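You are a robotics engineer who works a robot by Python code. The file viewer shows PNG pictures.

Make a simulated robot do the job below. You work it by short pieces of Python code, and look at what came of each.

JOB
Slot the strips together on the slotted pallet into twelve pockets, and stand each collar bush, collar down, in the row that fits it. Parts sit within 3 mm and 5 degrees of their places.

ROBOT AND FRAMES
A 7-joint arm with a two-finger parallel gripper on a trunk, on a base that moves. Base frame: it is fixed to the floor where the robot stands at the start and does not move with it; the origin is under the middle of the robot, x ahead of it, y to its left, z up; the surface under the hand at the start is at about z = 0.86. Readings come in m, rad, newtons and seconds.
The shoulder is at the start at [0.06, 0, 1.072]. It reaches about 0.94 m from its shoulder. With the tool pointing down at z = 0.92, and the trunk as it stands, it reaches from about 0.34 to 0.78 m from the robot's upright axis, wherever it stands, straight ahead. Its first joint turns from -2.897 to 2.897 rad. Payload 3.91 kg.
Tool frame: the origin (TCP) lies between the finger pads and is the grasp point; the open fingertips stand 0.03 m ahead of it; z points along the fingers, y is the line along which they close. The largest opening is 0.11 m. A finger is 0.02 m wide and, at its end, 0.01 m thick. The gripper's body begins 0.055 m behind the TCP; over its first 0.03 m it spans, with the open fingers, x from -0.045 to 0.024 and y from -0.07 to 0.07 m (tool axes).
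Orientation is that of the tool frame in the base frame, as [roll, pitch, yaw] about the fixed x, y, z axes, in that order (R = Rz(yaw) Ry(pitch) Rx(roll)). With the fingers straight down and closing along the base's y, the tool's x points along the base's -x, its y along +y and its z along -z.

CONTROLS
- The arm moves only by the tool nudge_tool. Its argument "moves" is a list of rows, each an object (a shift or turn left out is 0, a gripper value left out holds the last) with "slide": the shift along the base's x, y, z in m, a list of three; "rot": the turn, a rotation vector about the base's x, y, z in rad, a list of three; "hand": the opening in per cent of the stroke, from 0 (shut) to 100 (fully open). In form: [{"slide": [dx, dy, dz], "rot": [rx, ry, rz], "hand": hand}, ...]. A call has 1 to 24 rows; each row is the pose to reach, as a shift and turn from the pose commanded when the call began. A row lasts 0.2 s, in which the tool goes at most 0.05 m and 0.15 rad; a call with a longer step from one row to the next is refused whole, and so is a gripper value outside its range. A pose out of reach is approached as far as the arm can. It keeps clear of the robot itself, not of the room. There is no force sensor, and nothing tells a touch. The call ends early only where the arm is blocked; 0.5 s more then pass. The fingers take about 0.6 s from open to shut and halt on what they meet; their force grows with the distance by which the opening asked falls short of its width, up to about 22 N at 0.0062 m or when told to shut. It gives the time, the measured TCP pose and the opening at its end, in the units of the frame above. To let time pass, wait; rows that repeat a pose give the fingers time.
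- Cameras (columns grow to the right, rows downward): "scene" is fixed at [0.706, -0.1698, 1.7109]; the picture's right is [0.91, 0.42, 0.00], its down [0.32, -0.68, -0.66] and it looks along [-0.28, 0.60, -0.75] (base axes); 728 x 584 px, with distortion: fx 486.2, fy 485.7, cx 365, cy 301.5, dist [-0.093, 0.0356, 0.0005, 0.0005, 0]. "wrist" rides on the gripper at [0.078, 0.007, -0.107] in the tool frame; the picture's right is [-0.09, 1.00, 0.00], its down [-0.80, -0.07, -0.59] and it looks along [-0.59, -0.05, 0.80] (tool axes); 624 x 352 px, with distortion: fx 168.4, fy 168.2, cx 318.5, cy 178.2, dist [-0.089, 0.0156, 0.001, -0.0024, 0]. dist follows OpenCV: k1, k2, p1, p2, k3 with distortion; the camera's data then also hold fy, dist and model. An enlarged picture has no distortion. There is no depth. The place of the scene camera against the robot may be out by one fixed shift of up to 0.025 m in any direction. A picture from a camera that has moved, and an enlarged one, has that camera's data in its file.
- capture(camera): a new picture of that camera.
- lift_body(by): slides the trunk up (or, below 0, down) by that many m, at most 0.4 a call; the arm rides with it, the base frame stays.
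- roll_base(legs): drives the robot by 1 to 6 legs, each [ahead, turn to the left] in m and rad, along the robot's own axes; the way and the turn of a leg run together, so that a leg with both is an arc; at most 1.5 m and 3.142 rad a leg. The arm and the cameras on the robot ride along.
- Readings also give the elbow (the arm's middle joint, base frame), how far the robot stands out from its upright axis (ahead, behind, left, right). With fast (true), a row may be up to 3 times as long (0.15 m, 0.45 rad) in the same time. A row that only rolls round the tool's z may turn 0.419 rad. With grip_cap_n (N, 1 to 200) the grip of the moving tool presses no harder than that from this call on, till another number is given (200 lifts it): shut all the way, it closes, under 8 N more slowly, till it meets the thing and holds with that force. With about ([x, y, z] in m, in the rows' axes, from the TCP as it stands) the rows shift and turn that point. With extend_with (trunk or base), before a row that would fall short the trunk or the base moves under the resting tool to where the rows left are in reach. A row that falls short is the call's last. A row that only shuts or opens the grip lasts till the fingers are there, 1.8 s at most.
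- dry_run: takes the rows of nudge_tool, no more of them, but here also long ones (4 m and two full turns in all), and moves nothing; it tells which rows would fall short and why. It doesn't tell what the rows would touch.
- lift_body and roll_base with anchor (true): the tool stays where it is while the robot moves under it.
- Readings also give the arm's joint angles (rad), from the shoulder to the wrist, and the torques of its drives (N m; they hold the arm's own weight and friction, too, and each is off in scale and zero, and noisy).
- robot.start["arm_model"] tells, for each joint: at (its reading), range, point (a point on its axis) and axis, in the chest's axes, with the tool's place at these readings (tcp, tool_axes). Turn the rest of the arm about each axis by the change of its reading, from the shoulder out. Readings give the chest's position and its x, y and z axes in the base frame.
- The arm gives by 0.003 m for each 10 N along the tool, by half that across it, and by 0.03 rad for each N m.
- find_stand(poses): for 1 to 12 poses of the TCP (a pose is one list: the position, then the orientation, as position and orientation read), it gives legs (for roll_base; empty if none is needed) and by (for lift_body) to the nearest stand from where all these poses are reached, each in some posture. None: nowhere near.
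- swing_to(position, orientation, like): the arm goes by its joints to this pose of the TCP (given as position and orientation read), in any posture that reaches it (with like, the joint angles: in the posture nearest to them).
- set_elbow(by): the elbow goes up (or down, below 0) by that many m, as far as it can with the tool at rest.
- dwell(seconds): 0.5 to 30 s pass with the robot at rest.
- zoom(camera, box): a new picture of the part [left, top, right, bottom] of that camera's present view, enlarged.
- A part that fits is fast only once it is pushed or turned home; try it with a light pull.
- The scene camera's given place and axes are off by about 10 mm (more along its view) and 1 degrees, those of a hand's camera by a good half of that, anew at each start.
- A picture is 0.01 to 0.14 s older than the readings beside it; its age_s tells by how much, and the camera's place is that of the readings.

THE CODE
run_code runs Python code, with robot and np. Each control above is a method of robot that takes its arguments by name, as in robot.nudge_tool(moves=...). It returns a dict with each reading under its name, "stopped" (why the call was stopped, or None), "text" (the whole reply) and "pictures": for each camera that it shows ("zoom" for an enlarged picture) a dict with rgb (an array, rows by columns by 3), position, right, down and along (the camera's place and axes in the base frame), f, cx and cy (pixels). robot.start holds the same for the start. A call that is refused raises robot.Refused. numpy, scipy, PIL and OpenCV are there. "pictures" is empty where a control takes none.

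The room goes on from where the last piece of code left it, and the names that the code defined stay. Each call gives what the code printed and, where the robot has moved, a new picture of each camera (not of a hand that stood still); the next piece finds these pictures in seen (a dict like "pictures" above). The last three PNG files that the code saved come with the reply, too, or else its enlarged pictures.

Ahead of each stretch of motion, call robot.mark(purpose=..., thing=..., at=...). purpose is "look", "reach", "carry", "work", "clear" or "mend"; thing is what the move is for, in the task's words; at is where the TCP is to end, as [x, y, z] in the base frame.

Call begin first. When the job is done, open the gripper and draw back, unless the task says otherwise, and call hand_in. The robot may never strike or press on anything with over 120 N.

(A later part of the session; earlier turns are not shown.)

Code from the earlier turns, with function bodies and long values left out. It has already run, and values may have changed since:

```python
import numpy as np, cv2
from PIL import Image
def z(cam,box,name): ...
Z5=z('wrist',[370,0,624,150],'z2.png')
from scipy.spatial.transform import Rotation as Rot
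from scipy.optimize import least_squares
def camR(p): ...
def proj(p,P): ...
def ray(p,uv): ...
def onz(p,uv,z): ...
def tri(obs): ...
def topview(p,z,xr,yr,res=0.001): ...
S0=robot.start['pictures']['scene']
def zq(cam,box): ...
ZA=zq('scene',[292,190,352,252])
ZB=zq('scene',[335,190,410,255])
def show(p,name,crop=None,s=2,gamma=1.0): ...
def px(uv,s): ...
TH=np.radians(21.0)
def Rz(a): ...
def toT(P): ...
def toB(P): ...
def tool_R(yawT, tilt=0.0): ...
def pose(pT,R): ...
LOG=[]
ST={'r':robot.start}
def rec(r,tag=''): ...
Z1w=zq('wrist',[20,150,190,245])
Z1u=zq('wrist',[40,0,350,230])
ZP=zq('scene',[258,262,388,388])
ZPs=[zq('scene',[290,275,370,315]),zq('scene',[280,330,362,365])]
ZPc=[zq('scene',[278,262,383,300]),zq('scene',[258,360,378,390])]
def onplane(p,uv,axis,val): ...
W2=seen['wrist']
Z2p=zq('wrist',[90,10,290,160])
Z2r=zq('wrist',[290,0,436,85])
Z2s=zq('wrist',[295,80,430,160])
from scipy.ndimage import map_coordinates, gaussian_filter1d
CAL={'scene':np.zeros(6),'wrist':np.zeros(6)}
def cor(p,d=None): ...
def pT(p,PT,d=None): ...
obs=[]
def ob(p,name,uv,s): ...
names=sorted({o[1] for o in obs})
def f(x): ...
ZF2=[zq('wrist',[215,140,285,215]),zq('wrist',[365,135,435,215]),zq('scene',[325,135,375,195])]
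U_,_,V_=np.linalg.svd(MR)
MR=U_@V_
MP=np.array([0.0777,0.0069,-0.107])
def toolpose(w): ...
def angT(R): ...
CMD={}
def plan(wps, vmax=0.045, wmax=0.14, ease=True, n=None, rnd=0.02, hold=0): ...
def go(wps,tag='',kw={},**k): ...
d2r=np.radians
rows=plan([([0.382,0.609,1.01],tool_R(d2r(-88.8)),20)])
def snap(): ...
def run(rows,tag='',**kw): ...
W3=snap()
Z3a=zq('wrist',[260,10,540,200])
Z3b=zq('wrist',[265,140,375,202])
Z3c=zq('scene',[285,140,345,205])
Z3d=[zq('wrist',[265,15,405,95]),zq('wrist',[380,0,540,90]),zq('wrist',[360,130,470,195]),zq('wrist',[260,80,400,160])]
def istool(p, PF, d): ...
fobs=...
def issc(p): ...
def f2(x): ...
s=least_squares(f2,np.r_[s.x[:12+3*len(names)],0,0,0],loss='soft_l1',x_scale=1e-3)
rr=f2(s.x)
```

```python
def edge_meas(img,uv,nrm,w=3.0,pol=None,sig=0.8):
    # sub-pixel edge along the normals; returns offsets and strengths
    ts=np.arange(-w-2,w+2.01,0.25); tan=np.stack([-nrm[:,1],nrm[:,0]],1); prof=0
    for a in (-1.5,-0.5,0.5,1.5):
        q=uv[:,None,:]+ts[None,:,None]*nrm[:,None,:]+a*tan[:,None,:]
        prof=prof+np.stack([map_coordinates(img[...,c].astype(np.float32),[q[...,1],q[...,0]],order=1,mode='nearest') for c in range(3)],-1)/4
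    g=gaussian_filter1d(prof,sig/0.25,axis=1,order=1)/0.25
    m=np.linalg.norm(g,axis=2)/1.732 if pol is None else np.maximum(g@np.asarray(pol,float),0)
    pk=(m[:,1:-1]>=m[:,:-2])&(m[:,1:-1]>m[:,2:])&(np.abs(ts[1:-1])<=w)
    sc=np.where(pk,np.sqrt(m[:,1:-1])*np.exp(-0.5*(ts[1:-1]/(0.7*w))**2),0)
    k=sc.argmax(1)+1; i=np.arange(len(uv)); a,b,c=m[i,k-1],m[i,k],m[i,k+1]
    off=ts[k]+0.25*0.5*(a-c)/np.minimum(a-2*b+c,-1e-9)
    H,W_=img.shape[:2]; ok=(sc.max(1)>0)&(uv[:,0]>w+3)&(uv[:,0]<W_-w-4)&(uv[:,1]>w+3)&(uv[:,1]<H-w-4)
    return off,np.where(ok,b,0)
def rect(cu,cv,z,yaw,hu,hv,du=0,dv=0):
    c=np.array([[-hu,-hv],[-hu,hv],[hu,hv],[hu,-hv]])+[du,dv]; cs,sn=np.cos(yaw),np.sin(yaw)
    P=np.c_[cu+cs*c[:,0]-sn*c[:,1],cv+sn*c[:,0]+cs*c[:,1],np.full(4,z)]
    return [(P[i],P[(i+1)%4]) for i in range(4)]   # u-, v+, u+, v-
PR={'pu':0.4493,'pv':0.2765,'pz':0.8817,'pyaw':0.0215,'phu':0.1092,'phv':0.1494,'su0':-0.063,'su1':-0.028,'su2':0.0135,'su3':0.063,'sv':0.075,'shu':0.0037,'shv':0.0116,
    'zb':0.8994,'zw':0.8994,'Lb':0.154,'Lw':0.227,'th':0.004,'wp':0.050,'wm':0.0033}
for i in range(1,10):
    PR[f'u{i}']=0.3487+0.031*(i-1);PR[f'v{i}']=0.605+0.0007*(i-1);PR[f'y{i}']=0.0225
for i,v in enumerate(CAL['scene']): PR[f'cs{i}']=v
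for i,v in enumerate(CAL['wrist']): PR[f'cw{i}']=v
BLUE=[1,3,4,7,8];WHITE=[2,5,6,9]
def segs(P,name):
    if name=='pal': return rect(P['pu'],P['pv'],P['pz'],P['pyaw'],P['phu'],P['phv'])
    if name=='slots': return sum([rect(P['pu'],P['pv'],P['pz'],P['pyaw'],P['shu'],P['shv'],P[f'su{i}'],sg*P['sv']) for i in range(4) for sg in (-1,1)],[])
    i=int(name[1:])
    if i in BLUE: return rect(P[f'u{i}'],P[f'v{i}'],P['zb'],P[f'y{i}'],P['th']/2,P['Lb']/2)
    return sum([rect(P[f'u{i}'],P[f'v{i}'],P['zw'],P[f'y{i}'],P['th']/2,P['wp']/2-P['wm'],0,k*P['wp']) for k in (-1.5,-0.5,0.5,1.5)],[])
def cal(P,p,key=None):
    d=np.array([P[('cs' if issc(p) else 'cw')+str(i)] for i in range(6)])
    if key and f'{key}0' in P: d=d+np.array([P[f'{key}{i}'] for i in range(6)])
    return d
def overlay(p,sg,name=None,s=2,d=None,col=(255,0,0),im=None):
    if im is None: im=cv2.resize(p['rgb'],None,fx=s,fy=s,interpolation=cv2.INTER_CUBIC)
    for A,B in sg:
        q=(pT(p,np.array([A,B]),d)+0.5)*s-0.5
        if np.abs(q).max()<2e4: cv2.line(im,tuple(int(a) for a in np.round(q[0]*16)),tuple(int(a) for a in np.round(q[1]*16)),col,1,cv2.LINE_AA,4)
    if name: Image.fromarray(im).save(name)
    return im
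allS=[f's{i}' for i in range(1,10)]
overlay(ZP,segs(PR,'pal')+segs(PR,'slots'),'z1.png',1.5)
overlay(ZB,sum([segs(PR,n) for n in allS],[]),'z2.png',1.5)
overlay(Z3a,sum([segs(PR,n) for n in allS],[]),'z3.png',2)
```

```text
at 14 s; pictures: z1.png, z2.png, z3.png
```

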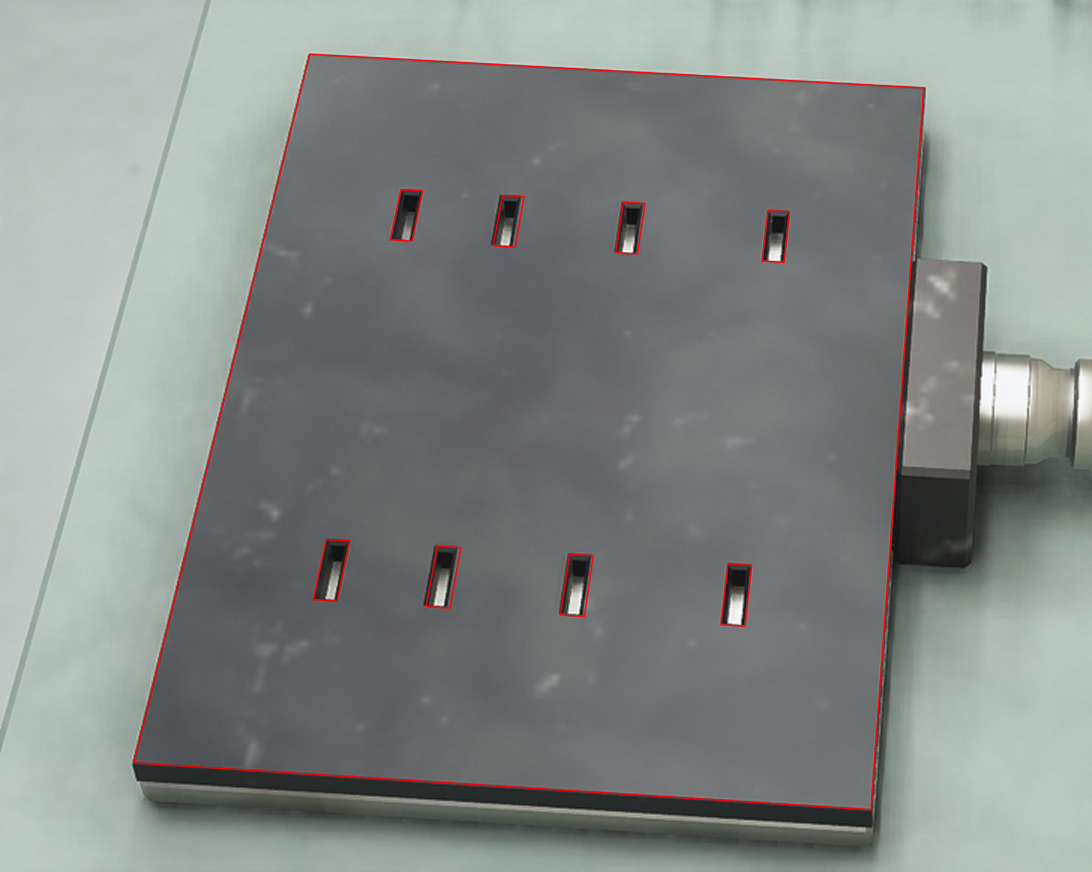

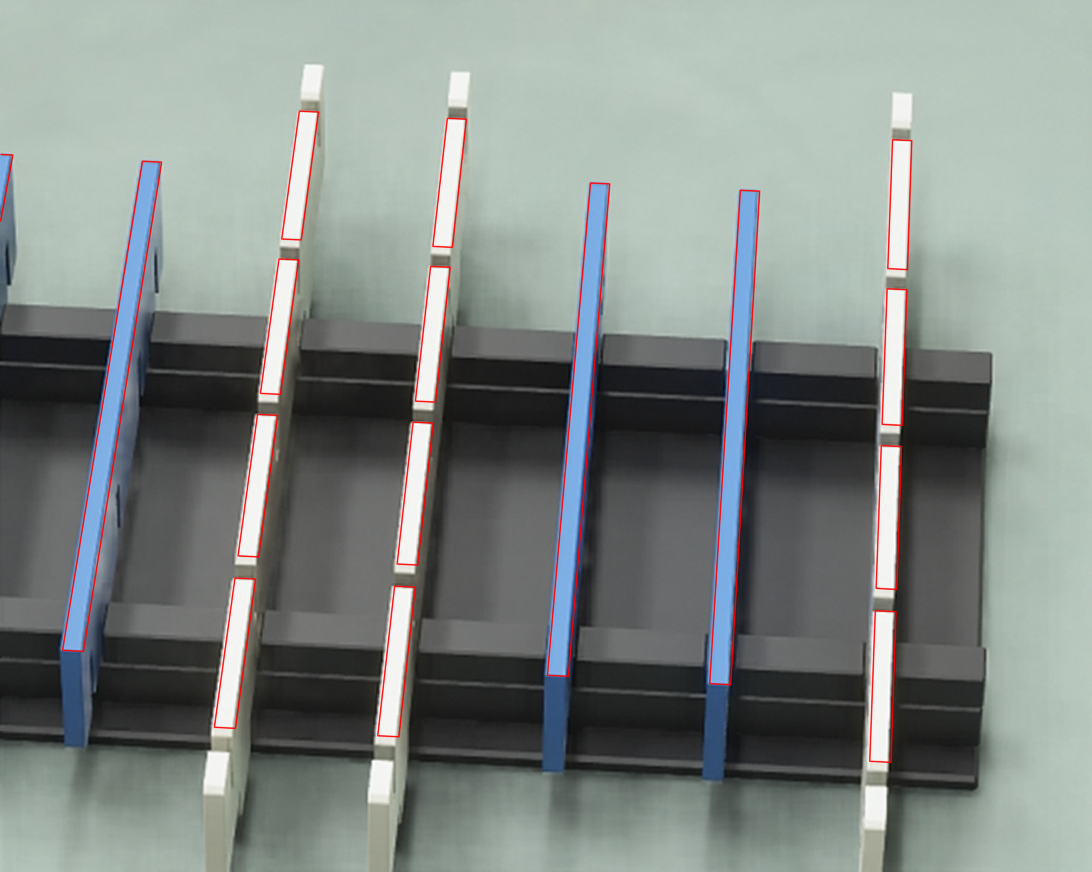

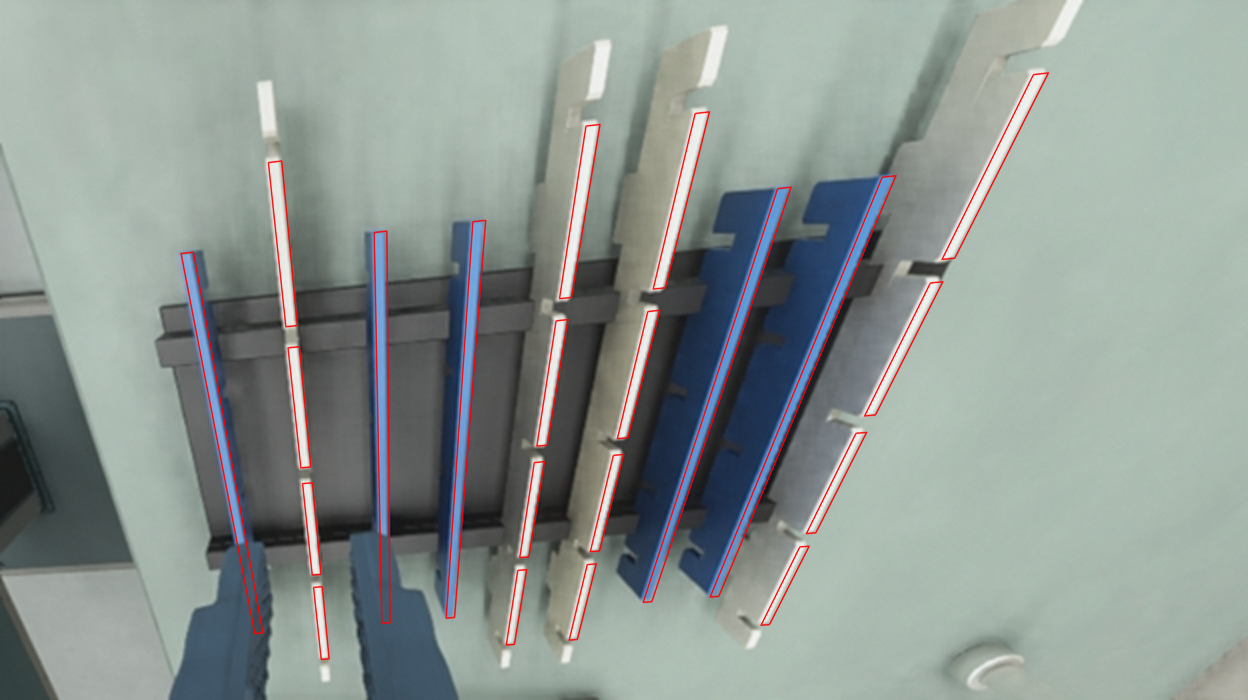

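```python
VIEWS=[(ZP,None,['pal']),(ZPs[0],None,['slots']),(ZPs[1],None,['slots']),(ZPc[0],None,['pal']),(ZPc[1],None,['pal']),(ZA,None,allS),(ZB,None,allS),
       (Z5,'w0_',['pal']),(Z1u,'w1_',['pal']),(Z1w,'w1_',['s1','s3','s4','s7','s8']),(Z2p,'w2_',['pal']),(Z2r,'w2_',allS),(Z2s,'w2_',allS[:-1])]+[(p,'w3_',allS) for p in Z3d]
for k in ('w0_','w1_','w2_','w3_'):
    for i in range(6): PR[f'{k}{i}']=0.0
PR.update(fe0=-0.0006,fe1=0.0009,fe2=0.0)
def measure(P,views,w=3.0,segf=None):
    segf=segf or segs; out=[]
    for p,key,nms in views:
        d=cal(P,p,key); cpos=toT(cor(p,d)['position'])
        for nm in nms:
            sg=segf(P,nm); idx=[];tt=[];U=[];N=[];WT=[]
            for j,(A,B) in enumerate(sg):
                if nm[0]=='s' and nm!='slots' and int(nm[1:]) in WHITE and j%2==1:
                    if (j%4==1)==(cpos[1]>A[1]): continue
                a,b=pT(p,np.array([A,B]),d); L=np.linalg.norm(b-a)
                if L<5 or L>5000: continue
                n=int(np.clip(L/12,1,14)); t=(np.arange(n)+0.5)/n*0.9+0.05
                uv=pT(p,A+t[:,None]*(B-A),d); nr=np.array([-(b-a)[1],(b-a)[0]])/L
                idx+=[j]*n;tt+=list(t);U+=list(uv);N+=[nr]*n;WT+=[1/np.sqrt(max(n,3)/3)]*n
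            if not idx: continue
            U=np.array(U);N=np.array(N); off,st=edge_meas(p['rgb'],U,N,w); ok=st>3.0
            if ok.sum(): out.append((p,key,nm,np.array(idx)[ok],np.array(tt)[ok],(U+off[:,None]*N)[ok],N[ok],np.array(WT)[ok]))
    return out
def eres(P,M,segf=None,raw=False):
    segf=segf or segs; res=[];cache={};cc={}
    for p,key,nm,idx,t,U,N,WT in M:
        if nm not in cache: cache[nm]=np.array(segf(P,nm))
        if id(p) not in cc: cc[id(p)]=cor(p,cal(P,p,key))
        sg=cache[nm]; X=sg[idx,0]+t[:,None]*(sg[idx,1]-sg[idx,0])
        e=((proj(cc[id(p)],toB(X))-U)*N).sum(1); res.append(e if raw else e*WT/0.3)
    return res
def fres(P):
    res=[]
    for p,w,(fx,sg,o),uv in fobs:
        tp,tR=toolpose(w); X=tp+tR@np.array([fx*(1+P['fe0']/0.01),sg*(o/2+P['fe1']),0.03+P['fe2']])
        res+=list((proj(cor(p,cal(P,p)),X)-uv)/1.5)
    return np.r_[res,P['fe0']/0.002,P['fe1']/0.001,P['fe2']/0.0007]
def prior(P,sp=0.0005,sr=0.002):
    r=[P[f'cs{i}']/0.015 for i in range(6)]+[P[f'cw{i}']/(0.005 if i<3 else 0.01) for i in range(6)]
    r+=[v/(sp if int(k[-1])<3 else sr) for k,v in P.items() if k[0]=='w' and '_' in k]
    return np.array(r)
def solve(P,keys,fun,**kw):
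    x0=np.array([P[k] for k in keys])
    def g(x):
        Q=dict(P);Q.update(zip(keys,x0+x*1e-3)); return fun(Q)
    s=least_squares(g,np.zeros(len(keys)),loss='cauchy',f_scale=2.0,diff_step=None,max_nfev=25,**kw)
    P.update(zip(keys,x0+s.x*1e-3))
    try: sd=np.sqrt(np.diag(np.linalg.pinv(s.jac.T@s.jac)))
    except Exception: sd=np.zeros(len(keys))
    return dict(zip(keys,sd))
import time;t0=time.time()
keys=[k for k in PR if k!='Lw']
for w in (4,2.5,2):
    M=measure(PR,VIEWS,w); sd=solve(PR,keys,lambda Q:np.concatenate(eres(Q,M)+[fres(Q),prior(Q)]))
print(time.time()-t0)
print(' '.join(f'{k}={PR[k]*1000:.2f}({sd[k]:.2f})' for k in keys))
for m,e in zip(M,eres(PR,M,raw=True)): print(m[1],m[2],len(e),'%.2f'%np.median(np.abs(e)),end=' | ')
print(fres(PR)*1.5)
```

```text
19.649319410324097
pu=449.75(0.53) pv=276.49(0.38) pz=882.01(0.83) pyaw=22.27(1.49) phu=109.60(0.12) phv=149.38(0.15) su0=-62.58(0.08) su1=-28.60(0.06) su2=13.39(0.05) su3=63.38(0.08) sv=74.90(0.08) shu=3.67(0.01) shv=11.65(0.03) zb=899.62(0.81) zw=899.41(0.81) Lb=154.01(0.17) th=4.10(0.01) wp=49.81(0.06) wm=2.75(0.04) u1=348.53(0.29) v1=604.62(0.37) y1=23.58(1.66) u2=379.55(0.29) v2=605.06(0.36) y2=22.61(1.50) u3=410.52(0.30) v3=606.00(0.37) y3=23.50(1.64) u4=441.46(0.31) v4=606.60(0.38) y4=22.64(1.59) u5=472.57(0.32) v5=607.05(0.39) y5=22.70(1.49) u6=503.56(0.34) v6=607.84(0.41) y6=22.91(1.50) u7=534.48(0.35) v7=608.62(0.43) y7=23.89(1.66) u8=565.54(0.37) v8=609.39(0.46) y8=23.38(1.66) u9=596.58(0.39) v9=609.80(0.49) y9=23.05(1.52) cs0=-0.79(1.55) cs1=-13.30(0.82) cs2=0.09(1.28) cs3=7.28(0.52) cs4=-8.84(1.02) cs5=-19.95(1.13) cw0=-1.37(0.21) cw1=-3.89(0.48) cw2=6.09(0.69) cw3=1.96(1.25) cw4=16.38(1.20) cw5=10.27(1.27) w0_0=0.11(0.47) w0_1=-0.03(0.48) w0_2=-0.09(0.49) w0_3=0.44(1.80) w0_4=0.87(1.33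) w0_5=0.10(1.35) w1_0=0.17(0.47) w1_1=-0.31(0.53) w1_2=0.05(0.49) w1_3=1.14(1.38) w1_4=-0.91(1.28) w1_5=0.29(1.23) w2_0=-0.30(0.38) w2_1=-0.99(0.50) w2_2=-0.40(0.39) w2_3=0.58(1.39) w2_4=-0.28(1.09) w2_5=-1.90(1.31) w3_0=0.08(0.34) w3_1=0.03(0.40) w3_2=0.05(0.37) w3_3=-0.11(1.27) w3_4=0.81(1.08) w3_5=1.84(1.31) fe0=-0.57(0.16) fe1=0.88(0.14) fe2=-0.10(0.70)
None pal 56 0.11 | None slots 56 0.07 | None slots 64 0.09 | None pal 27 0.16 | None pal 25 0.27 | None s1 30 0.63 | None s2 68 0.05 | None s3 30 0.40 | None s4 30 0.77 | None s5 66 0.16 | None s6 5 0.05 | None s4 30 0.71 | None s5 64 0.18 | None s6 64 0.11 | None s7 30 0.41 | None s8 30 0.32 | None s9 64 0.11 | w0_ pal 27 0.07 | w1_ pal 21 0.16 | w1_ s1 28 0.33 | w1_ s3 28 0.33 | w1_ s4 28 0.34 | w1_ s7 28 0.38 | w1_ s8 28 0.41 | w2_ pal 55 0.10 | w2_ s1 30 0.49 | w2_ s2 64 0.26 | w2_ s3 30 0.36 | w2_ s4 30 0.18 | w2_ s4 6 0.17 | w2_ s5 66 0.12 | w2_ s6 61 0.11 | w2_ s7 30 0.08 | w2_ s8 30 0.21 | w3_ s1 5 0.36 | w3_ s2 30 0.11 | w3_ s3 5 0.28 | w3_ s4 7 0.22 | w3_ s5 33 0.10 | w3_ s6 2 0.06 | w3_ s5 29 0.20 | w3_ s6 29 0.20 | w3_ s7 7 0.09 | w3_ s8 7 0.33 | w3_ s9 35 0.41 | w3_ s4 13 0.31 | w3_ s5 44 0.05 | w3_ s6 47 0.09 | w3_ s7 13 0.12 | w3_ s8 13 0.31 | w3_ s9 45 0.24 | w3_ s1 20 0.48 | w3_ s2 50 0.11 | w3_ s3 18 0.32 | w3_ s4 21 0.26 | w3_ s5 49 0.17 | w3_ s6 5 0.19 | [-0.525   0.819   0.2667  0.9526  0.4704 -0.1793  0.4185 -0.2673 -0.6093 -1.1561 -0.1546  0.7999 -1.5398  0.3426 -0.9132  0.4714 -0.4248  1.3237 -0.2182]
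at 14 s; pictures: none, as the robot has not moved
```

```python
def setcal(P):
    CAL['scene']=np.array([P[f'cs{i}'] for i in range(6)]);CAL['wrist']=np.array([P[f'cw{i}'] for i in range(6)])
setcal(PR)
def faceview(p,O,ea,eb,ar,br,res=0.00025,d=None):
    a=np.arange(ar[0],ar[1],res); b=np.arange(br[1],br[0],-res); A,B=np.meshgrid(a,b)
    X=np.asarray(O)+A[...,None]*np.asarray(ea)+B[...,None]*np.asarray(eb)
    uv=pT(p,X,d).astype(np.float32); im=cv2.remap(p['rgb'],uv[...,0],uv[...,1],cv2.INTER_CUBIC)
    for x in np.arange(np.ceil(ar[0]*100)/100,ar[1],0.01):
        c=int(round((x-ar[0])/res)); cv2.line(im,(c,0),(c,6),(255,0,0),1); cv2.putText(im,'%d'%round(x*1000),(c-10,17),0,0.33,(255,0,0),1)
    for y in np.arange(np.ceil(br[0]*100)/100,br[1],0.01):
        c=int(round((br[1]-y)/res)); cv2.line(im,(0,c),(6,c),(255,0,0),1); cv2.putText(im,'%d'%round(y*1000),(8,c+3),0,0.33,(255,0,0),1)
    return im
def stripface(p,i,side,key=None):
    y=PR[f'y{i}']; n=np.array([np.cos(y),np.sin(y),0]); e=np.array([-np.sin(y),np.cos(y),0])
    return faceview(p,np.array([PR[f'u{i}'],PR[f'v{i}'],0.8995])+side*0.002*n,e,[0,0,1],(-0.125,0.125),(-0.045,0.008),0.0002,cal(PR,p,key))
Image.fromarray(np.vstack([stripface(Z3a,9,-1,'w3_'),stripface(Z3a,8,-1,'w3_'),stripface(Z3a,7,-1,'w3_'),stripface(Z1w,2,-1,'w1_')])).save('z1.png')
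Image.fromarray(np.vstack([stripface(Z1w,1,-1,'w1_'),stripface(ZA,3,1),stripface(ZA,4,1),stripface(Z3d[1],9,-1,'w3_')])).save('z2.png')
def onT(p,uv,axis,val,d=None): return onplane(cor(p,d),uv,axis,val)
print(onT(ZB,px([(741,902),(738,1027)],2),1,PR['v7']-0.077)*1000)
print(onT(ZB,px([(1290,1050),(1312,868)],2),1,PR['v9']-0.062)*1000)
```

```text
[[536.5158 531.6246 899.5766]
 [536.5403 531.6246 875.5987]]
[[616.9083 547.7995 863.7616]
 [617.7166 547.7995 899.0285]]
at 14 s; pictures: z1.png, z2.png
```

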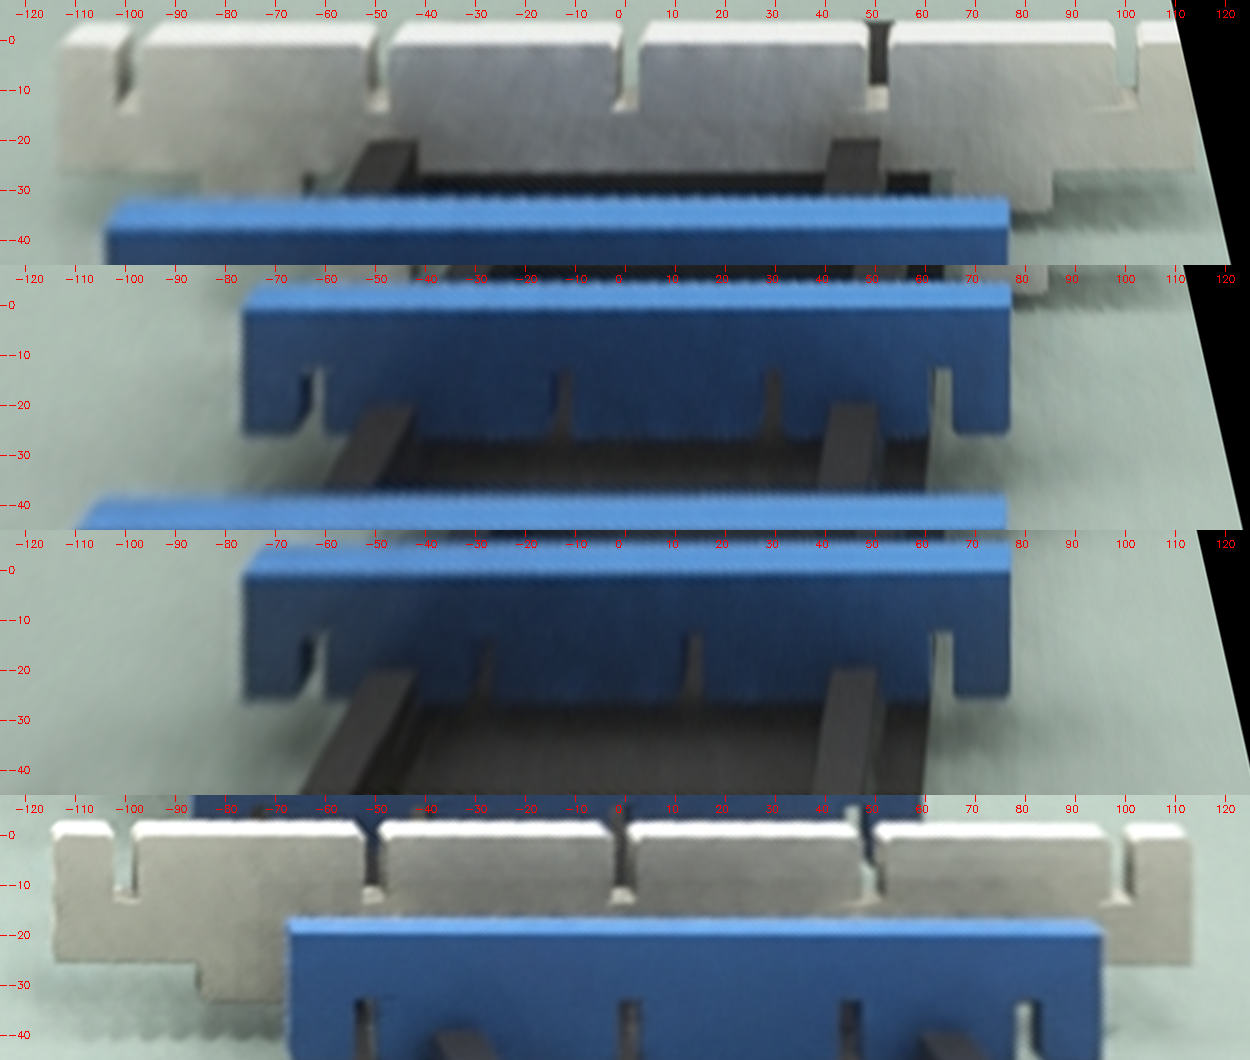

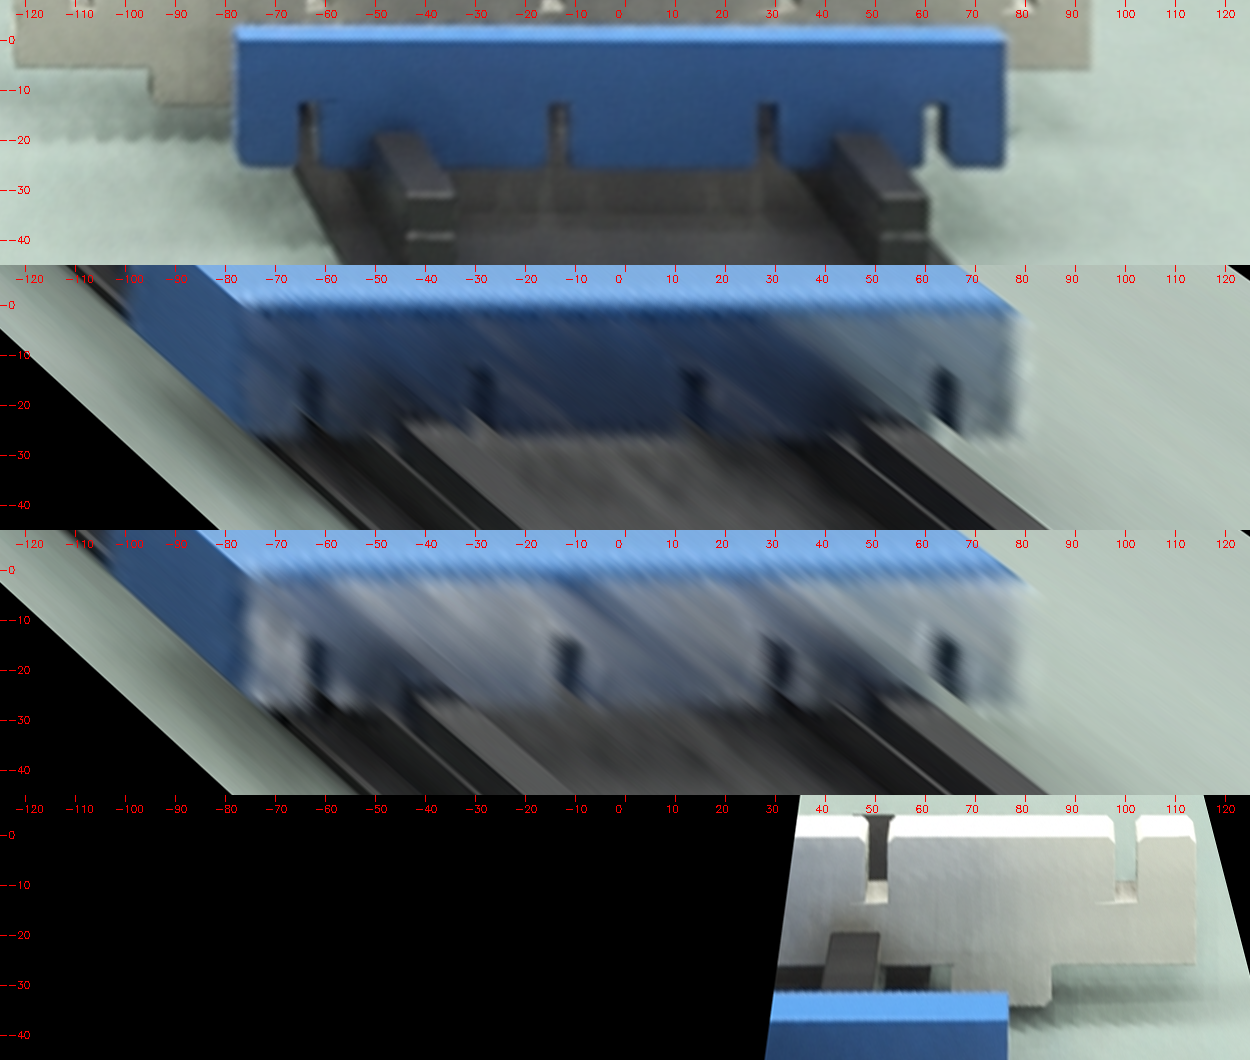

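```python
def bias():
    return ST['p']-CMD['p'], Rot.from_matrix(ST['R']@CMD['R'].T).as_rotvec()
def aim(PT,R,h=None,g=1.0):
    e,er=bias(); return (np.asarray(PT,float)-g*toT(e),Rot.from_rotvec(-g*er).as_matrix()@R,h)
print(toT(bias()[0])*1000,np.degrees(toT(bias()[1])))
ZG=0.9105
r=go([aim([PR['u2'],PR['v2'],ZG],tool_R(-np.pi/2+PR['y2']))],'down2')
W4=snap()
Z4a=zq('wrist',[200,0,560,200]);show(Z4a,'z1.png',s=2)
Z4b=zq('wrist',[265,130,375,192]);show(Z4b,'z2.png',s=2)
Z4c=zq('scene',[290,185,350,250]);show(Z4c,'z3.png',s=1.5)
```

```text
[-1.1573 -0.0484 -0.2079] [0.0171 0.163  0.0342]
down2 rows 4 t 15.2 stopped None open 0.022 q [-0.421, 0.368, 0.185, 2.328, -0.147, 0.456, 2.267]
  cmd  [380.7072 605.1041 910.7079] [  0.1626  -0.0207 -88.7389]
  read [377.1842 606.7279 910.    ] [ -0.1485   0.1719 -88.7576]
  cam  [379.4407 605.8309 909.1301] [ -0.1008   0.0607 -88.5881]
at 15 s; pictures: scene, wrist, z1.png, z2.png, z3.png
```

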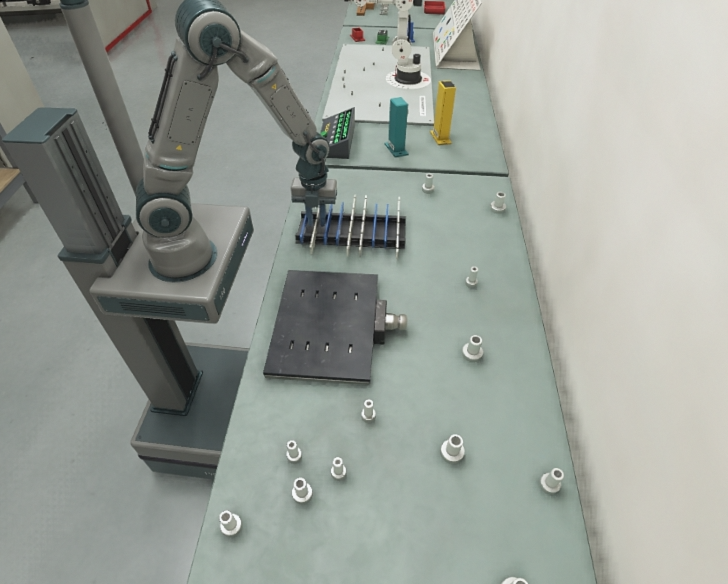

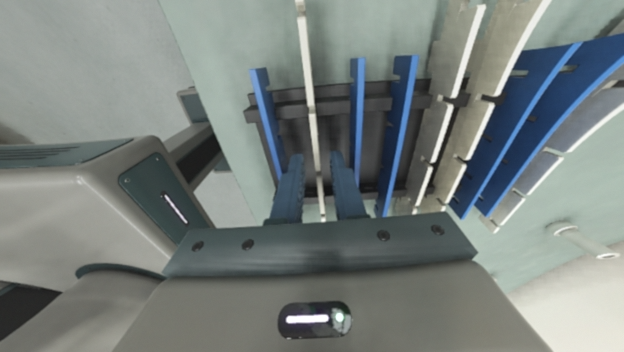

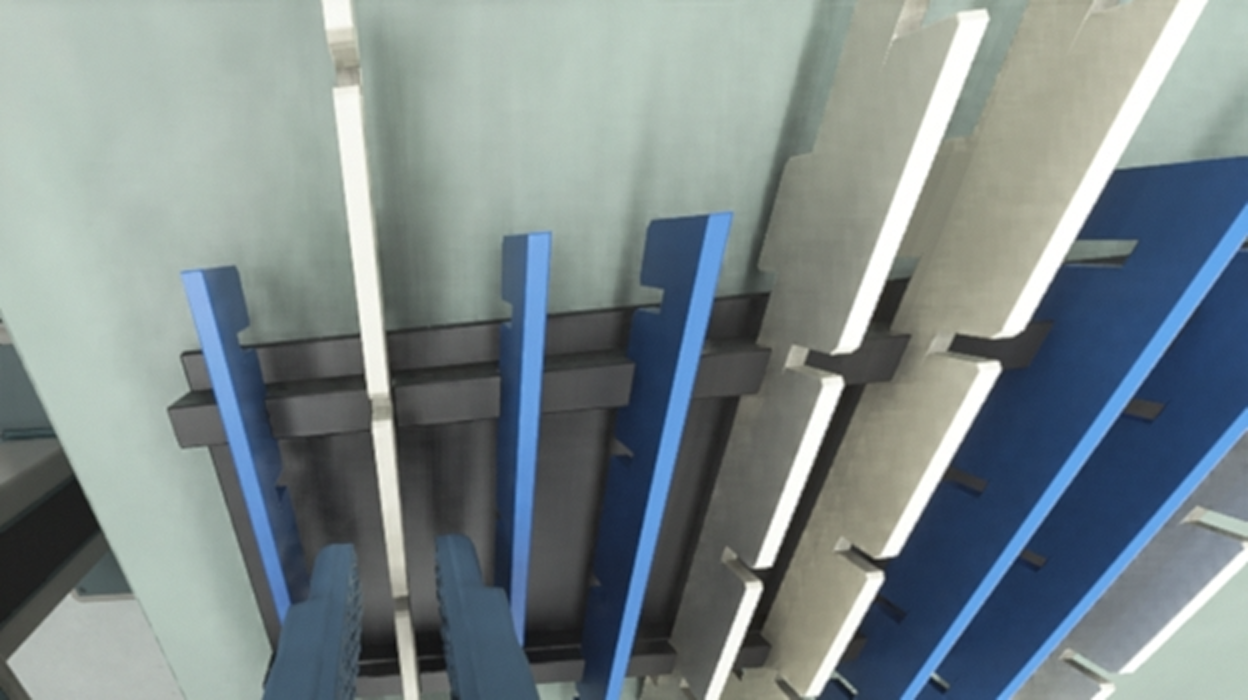

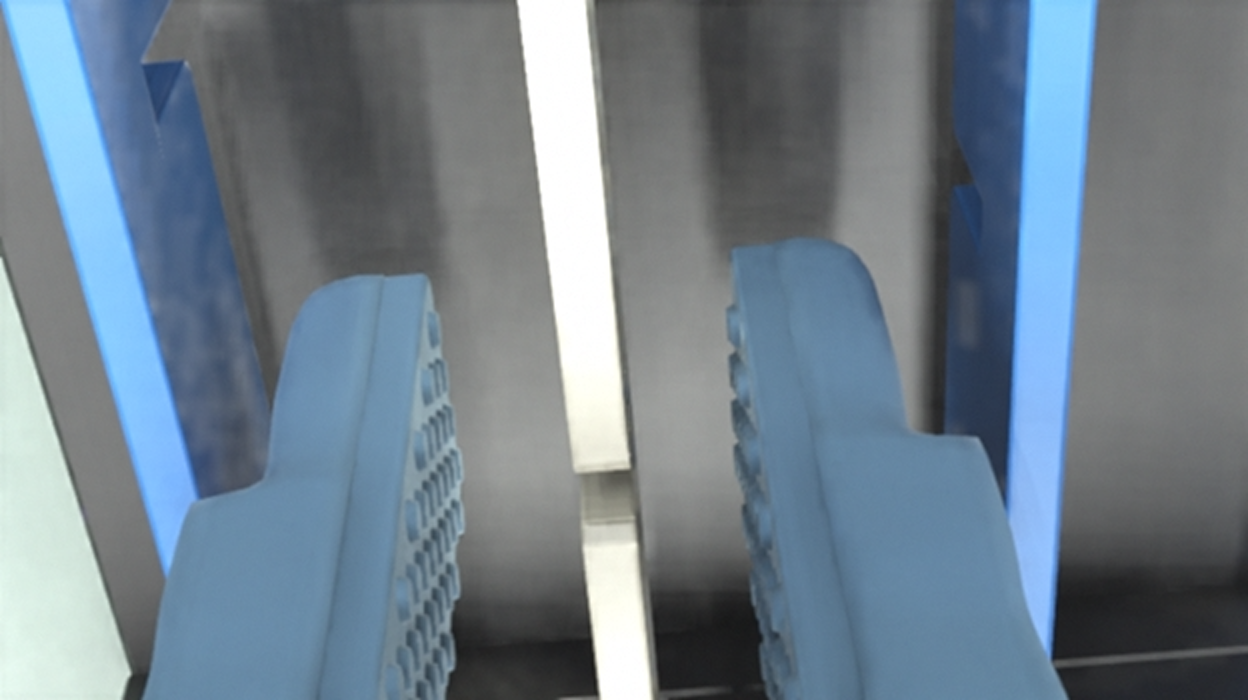

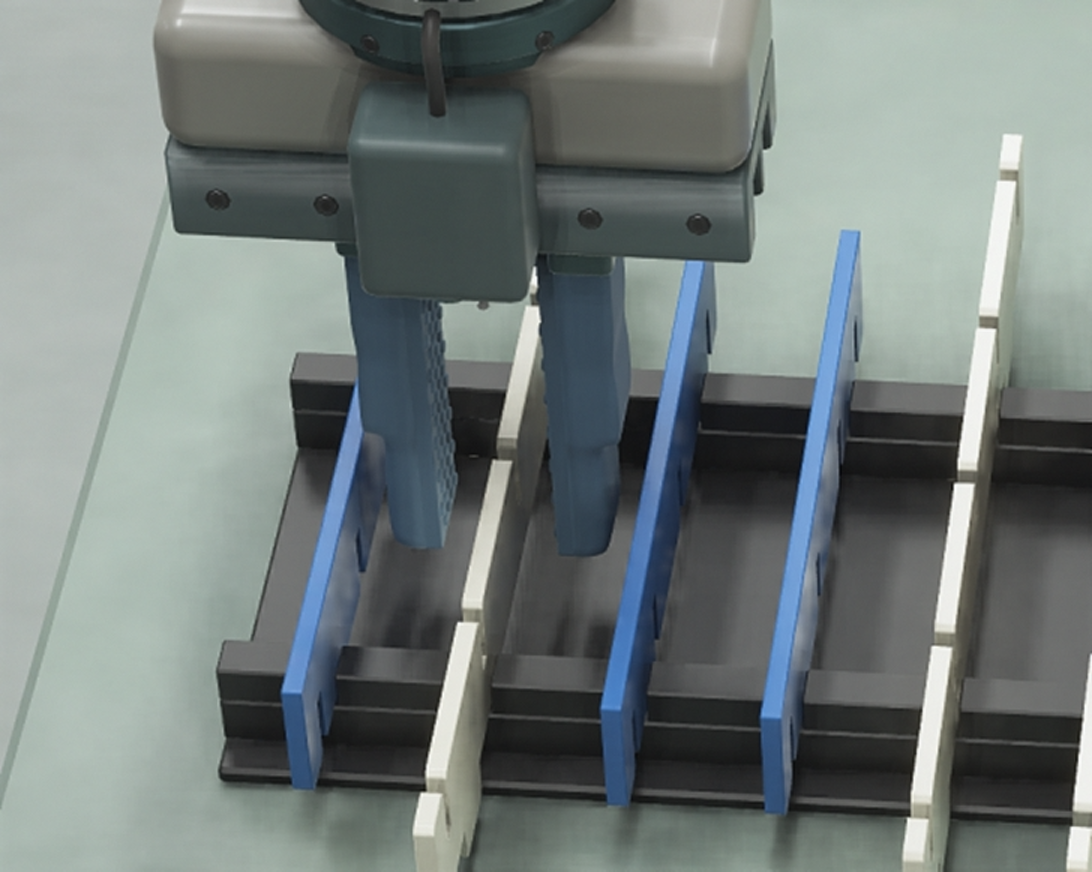

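```python
Z4d=[zq('wrist',[240,0,380,110]),zq('wrist',[340,40,480,130]),zq('wrist',[380,110,540,215]),zq('wrist',[430,0,624,120])]
VIEWS+=[(p,'w4_',allS) for p in Z4d]+[(Z4b,'w4_',['s2'])]
for i in range(6): PR[f'w4_{i}']=0.0
fobs+=[(Z4c,W4,(-0.01,-1,0.022),px((443,547),1.5)),(Z4c,W4,(-0.01,1,0.022),px((561,554),1.5))]
PR['thb']=0.004
_segs=segs
def segs(P,name):
    if name[0]=='s' and name!='slots' and int(name[1:]) in BLUE:
        i=int(name[1:]); return rect(P[f'u{i}'],P[f'v{i}'],P['zb'],P[f'y{i}'],P['thb']/2,P['Lb']/2)
    return _segs(P,name)
keys=[k for k in PR if k!='Lw']
for w in (5,3,2):
    M=measure(PR,VIEWS,w); sd=solve(PR,keys,lambda Q:np.concatenate(eres(Q,M)+[fres(Q),prior(Q)]))
print(' '.join(f'{k}={PR[k]*1000:.2f}({sd[k]:.2f})' for k in keys))
for m,e in zip(M,eres(PR,M,raw=True)): print(m[1],m[2],len(e),'%.2f'%np.median(np.abs(e)),end=' | ')
print(fres(PR)*1.5)
setcal(PR)
overlay(Z4a,sum([segs(PR,n) for n in allS],[]),'z1.png',2,d=cal(PR,Z4a,'w4_'))
```

```text
pu=450.26(0.50) pv=276.39(0.35) pz=881.39(0.81) pyaw=22.53(1.45) phu=109.74(0.12) phv=149.51(0.15) su0=-62.66(0.08) su1=-28.63(0.05) su2=13.41(0.05) su3=63.47(0.08) sv=74.97(0.08) shu=3.68(0.01) shv=11.66(0.03) zb=898.82(0.79) zw=898.63(0.79) Lb=153.99(0.17) th=4.18(0.01) wp=49.90(0.05) wm=2.32(0.03) u1=348.79(0.25) v1=604.71(0.31) y1=23.67(1.57) u2=379.87(0.25) v2=604.83(0.31) y2=22.89(1.46) u3=410.88(0.26) v3=606.09(0.31) y3=23.65(1.54) u4=441.84(0.26) v4=607.06(0.32) y4=23.09(1.50) u5=473.01(0.27) v5=606.94(0.33) y5=23.04(1.45) u6=504.05(0.29) v6=607.69(0.35) y6=23.33(1.46) u7=534.98(0.30) v7=609.05(0.38) y7=24.21(1.58) u8=566.06(0.32) v8=609.23(0.44) y8=24.61(1.61) u9=597.18(0.34) v9=609.75(0.44) y9=23.48(1.48) cs0=-0.11(1.51) cs1=-13.62(0.83) cs2=-1.01(1.26) cs3=6.61(0.52) cs4=-8.90(1.00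) cs5=-20.36(1.10) cw0=-1.31(0.19) cw1=-3.96(0.47) cw2=6.29(0.69) cw3=1.50(1.18) cw4=16.00(1.12) cw5=10.61(1.23) w0_0=-0.03(0.46) w0_1=0.06(0.48) w0_2=-0.05(0.48) w0_3=-0.06(1.75) w0_4=0.94(1.30) w0_5=-0.13(1.32) w1_0=0.28(0.49) w1_1=-0.40(0.57) w1_2=0.11(0.49) w1_3=2.11(1.41) w1_4=-0.45(1.19) w1_5=-0.17(1.18) w2_0=-0.14(0.34) w2_1=-0.76(0.45) w2_2=-0.08(0.36) w2_3=1.27(1.35) w2_4=0.06(0.99) w2_5=-2.56(1.20) w3_0=0.40(0.29) w3_1=0.13(0.31) w3_2=0.45(0.37) w3_3=0.07(1.21) w3_4=1.19(0.98) w3_5=1.11(1.19) fe0=-0.60(0.15) fe1=0.86(0.14) fe2=-0.10(0.70) w4_0=-0.29(0.29) w4_1=0.06(0.32) w4_2=-0.70(0.35) w4_3=-1.68(1.22) w4_4=-0.97(0.96) w4_5=2.09(1.20) thb=3.95(0.02)
None pal 56 0.11 | None slots 56 0.07 | None slots 64 0.09 | None pal 27 0.16 | None pal 25 0.27 | None s1 30 0.40 | None s2 68 0.12 | None s3 30 0.16 | None s4 30 0.52 | None s5 68 0.21 | None s6 6 0.28 | None s4 30 0.47 | None s5 64 0.18 | None s6 64 0.17 | None s7 30 0.18 | None s8 30 0.53 | None s9 64 0.16 | w0_ pal 27 0.07 | w1_ pal 21 0.13 | w1_ s1 28 0.41 | w1_ s3 28 0.39 | w1_ s4 28 0.40 | w1_ s7 28 0.43 | w1_ s8 28 0.46 | w2_ pal 55 0.12 | w2_ s1 30 0.21 | w2_ s2 67 0.17 | w2_ s3 30 0.18 | w2_ s4 30 0.10 | w2_ s4 6 0.19 | w2_ s5 68 0.06 | w2_ s6 61 0.07 | w2_ s7 30 0.17 | w2_ s8 30 0.23 | w3_ s1 4 0.17 | w3_ s2 30 0.14 | w3_ s3 5 0.25 | w3_ s4 6 0.16 | w3_ s5 34 0.07 | w3_ s6 3 0.02 | w3_ s5 30 0.11 | w3_ s6 30 0.08 | w3_ s7 6 0.34 | w3_ s8 7 0.38 | w3_ s9 36 0.35 | w3_ s4 12 0.24 | w3_ s5 46 0.14 | w3_ s6 48 0.17 | w3_ s7 12 0.31 | w3_ s8 13 0.47 | w3_ s9 44 0.12 | w3_ s1 20 0.25 | w3_ s2 50 0.11 | w3_ s3 18 0.20 | w3_ s4 22 0.07 | w3_ s5 50 0.05 | w3_ s6 5 0.13 | w4_ s1 3 0.16 | w4_ s2 29 0.34 | w4_ s3 5 0.08 | w4_ s4 4 0.19 | w4_ s3 8 0.07 | w4_ s4 10 0.12 | w4_ s5 30 0.11 | w4_ s6 12 0.35 | w4_ s4 22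 0.21 | w4_ s5 50 0.19 | w4_ s6 52 0.36 | w4_ s7 22 0.64 | w4_ s8 18 0.58 | w4_ s9 28 0.46 | w4_ s4 1 0.24 | w4_ s5 33 0.20 | w4_ s6 34 0.31 | w4_ s7 9 0.63 | w4_ s8 8 0.62 | w4_ s9 12 0.41 | w4_ s2 31 0.40 | [-0.5281  0.805   0.1469  0.8885  0.2168 -0.0795  0.1849 -0.3478 -0.3722 -1.3175  0.1152  0.5069 -2.7522 -1.0036 -2.3601 -0.8531  1.1785  2.7058  0.1644
  1.996  -0.4473  1.2867 -0.2149]
at 15 s; pictures: z1.png
```

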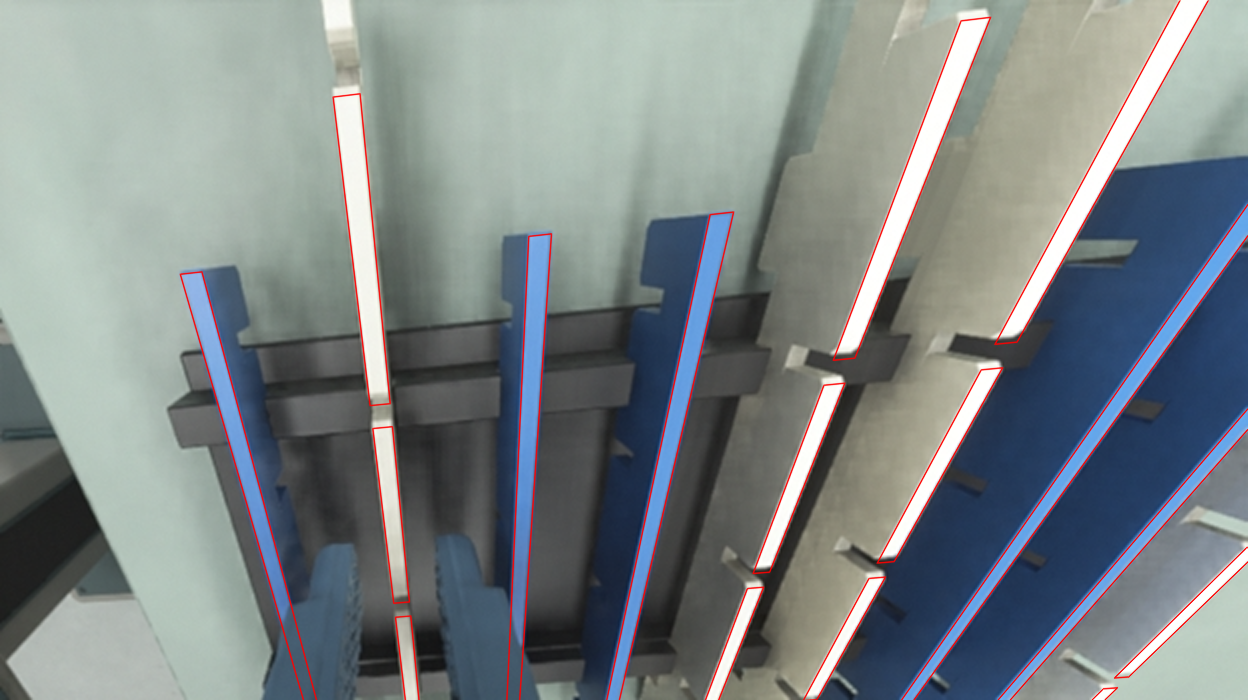

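```python
def grip(h,tag='grip',**kw):
    return run([{'slide':[0.,0.,0.],'rot':[0.,0.,0.],'hand':float(h)}],tag,**kw)
def palpt(du,dv,z):
    c,s_=np.cos(PR['pyaw']),np.sin(PR['pyaw']); return np.array([PR['pu']+c*du-s_*dv,PR['pv']+s_*du+c*dv,z])
grip(0)
W5=snap(); Z5a=zq('wrist',[265,130,375,192]); Z5b=zq('wrist',[240,0,380,110])
tgt=palpt(PR['su0'],0,0.931)
robot.mark(purpose='carry',thing='first white strip',at=list(map(float,toB(palpt(PR['su0'],0,0.917)))))
c=toT(CMD['p']); Rw=tool_R(-np.pi/2+PR['pyaw'])
e=np.array([-0.001,0.0003,-0.0008])
r=go([(c+[0,0,0.025],CMD['R']),(c+[0,-0.02,0.045],CMD['R']),(tgt-e+[0,0.04,0.022],Rw),(tgt-e,Rw)],'carry1')
W6=snap()
Z6a=zq('wrist',[200,0,480,200]);show(Z6a,'z1.png',s=2)
Z6b=zq('scene',[262,268,380,385]);show(Z6b,'z2.png',s=1.5)
show(Z5a,'z3.png',s=2)
```

```text
grip rows 1 t 15.7 stopped None open 0.0035 q [-0.422, 0.368, 0.185, 2.327, -0.147, 0.456, 2.267]
  cmd  [380.7072 605.1041 910.7079] [  0.1626  -0.0207 -88.7389]
  read [377.4785 606.9363 909.9   ] [ -0.1485   0.1719 -88.7576]
  cam  [379.7545 605.9584 909.0183] [ -0.0747   0.067  -88.5829]
carry1 rows 10 t 18.2 stopped None open 0.0035 q [0.386, 0.272, -0.021, 2.382, 0.012, 0.489, 1.122]
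  cmd  [388.6141 274.6817 931.8   ] [  0.      0.    -88.709]
  read [386.3467 275.6546 931.4   ] [ -0.1485   0.1719 -88.7576]
  cam  [387.6101 275.7123 931.7692] [ -0.1492   0.1101 -88.627 ]
at 18 s; pictures: scene, wrist, z1.png, z2.png, z3.png
```

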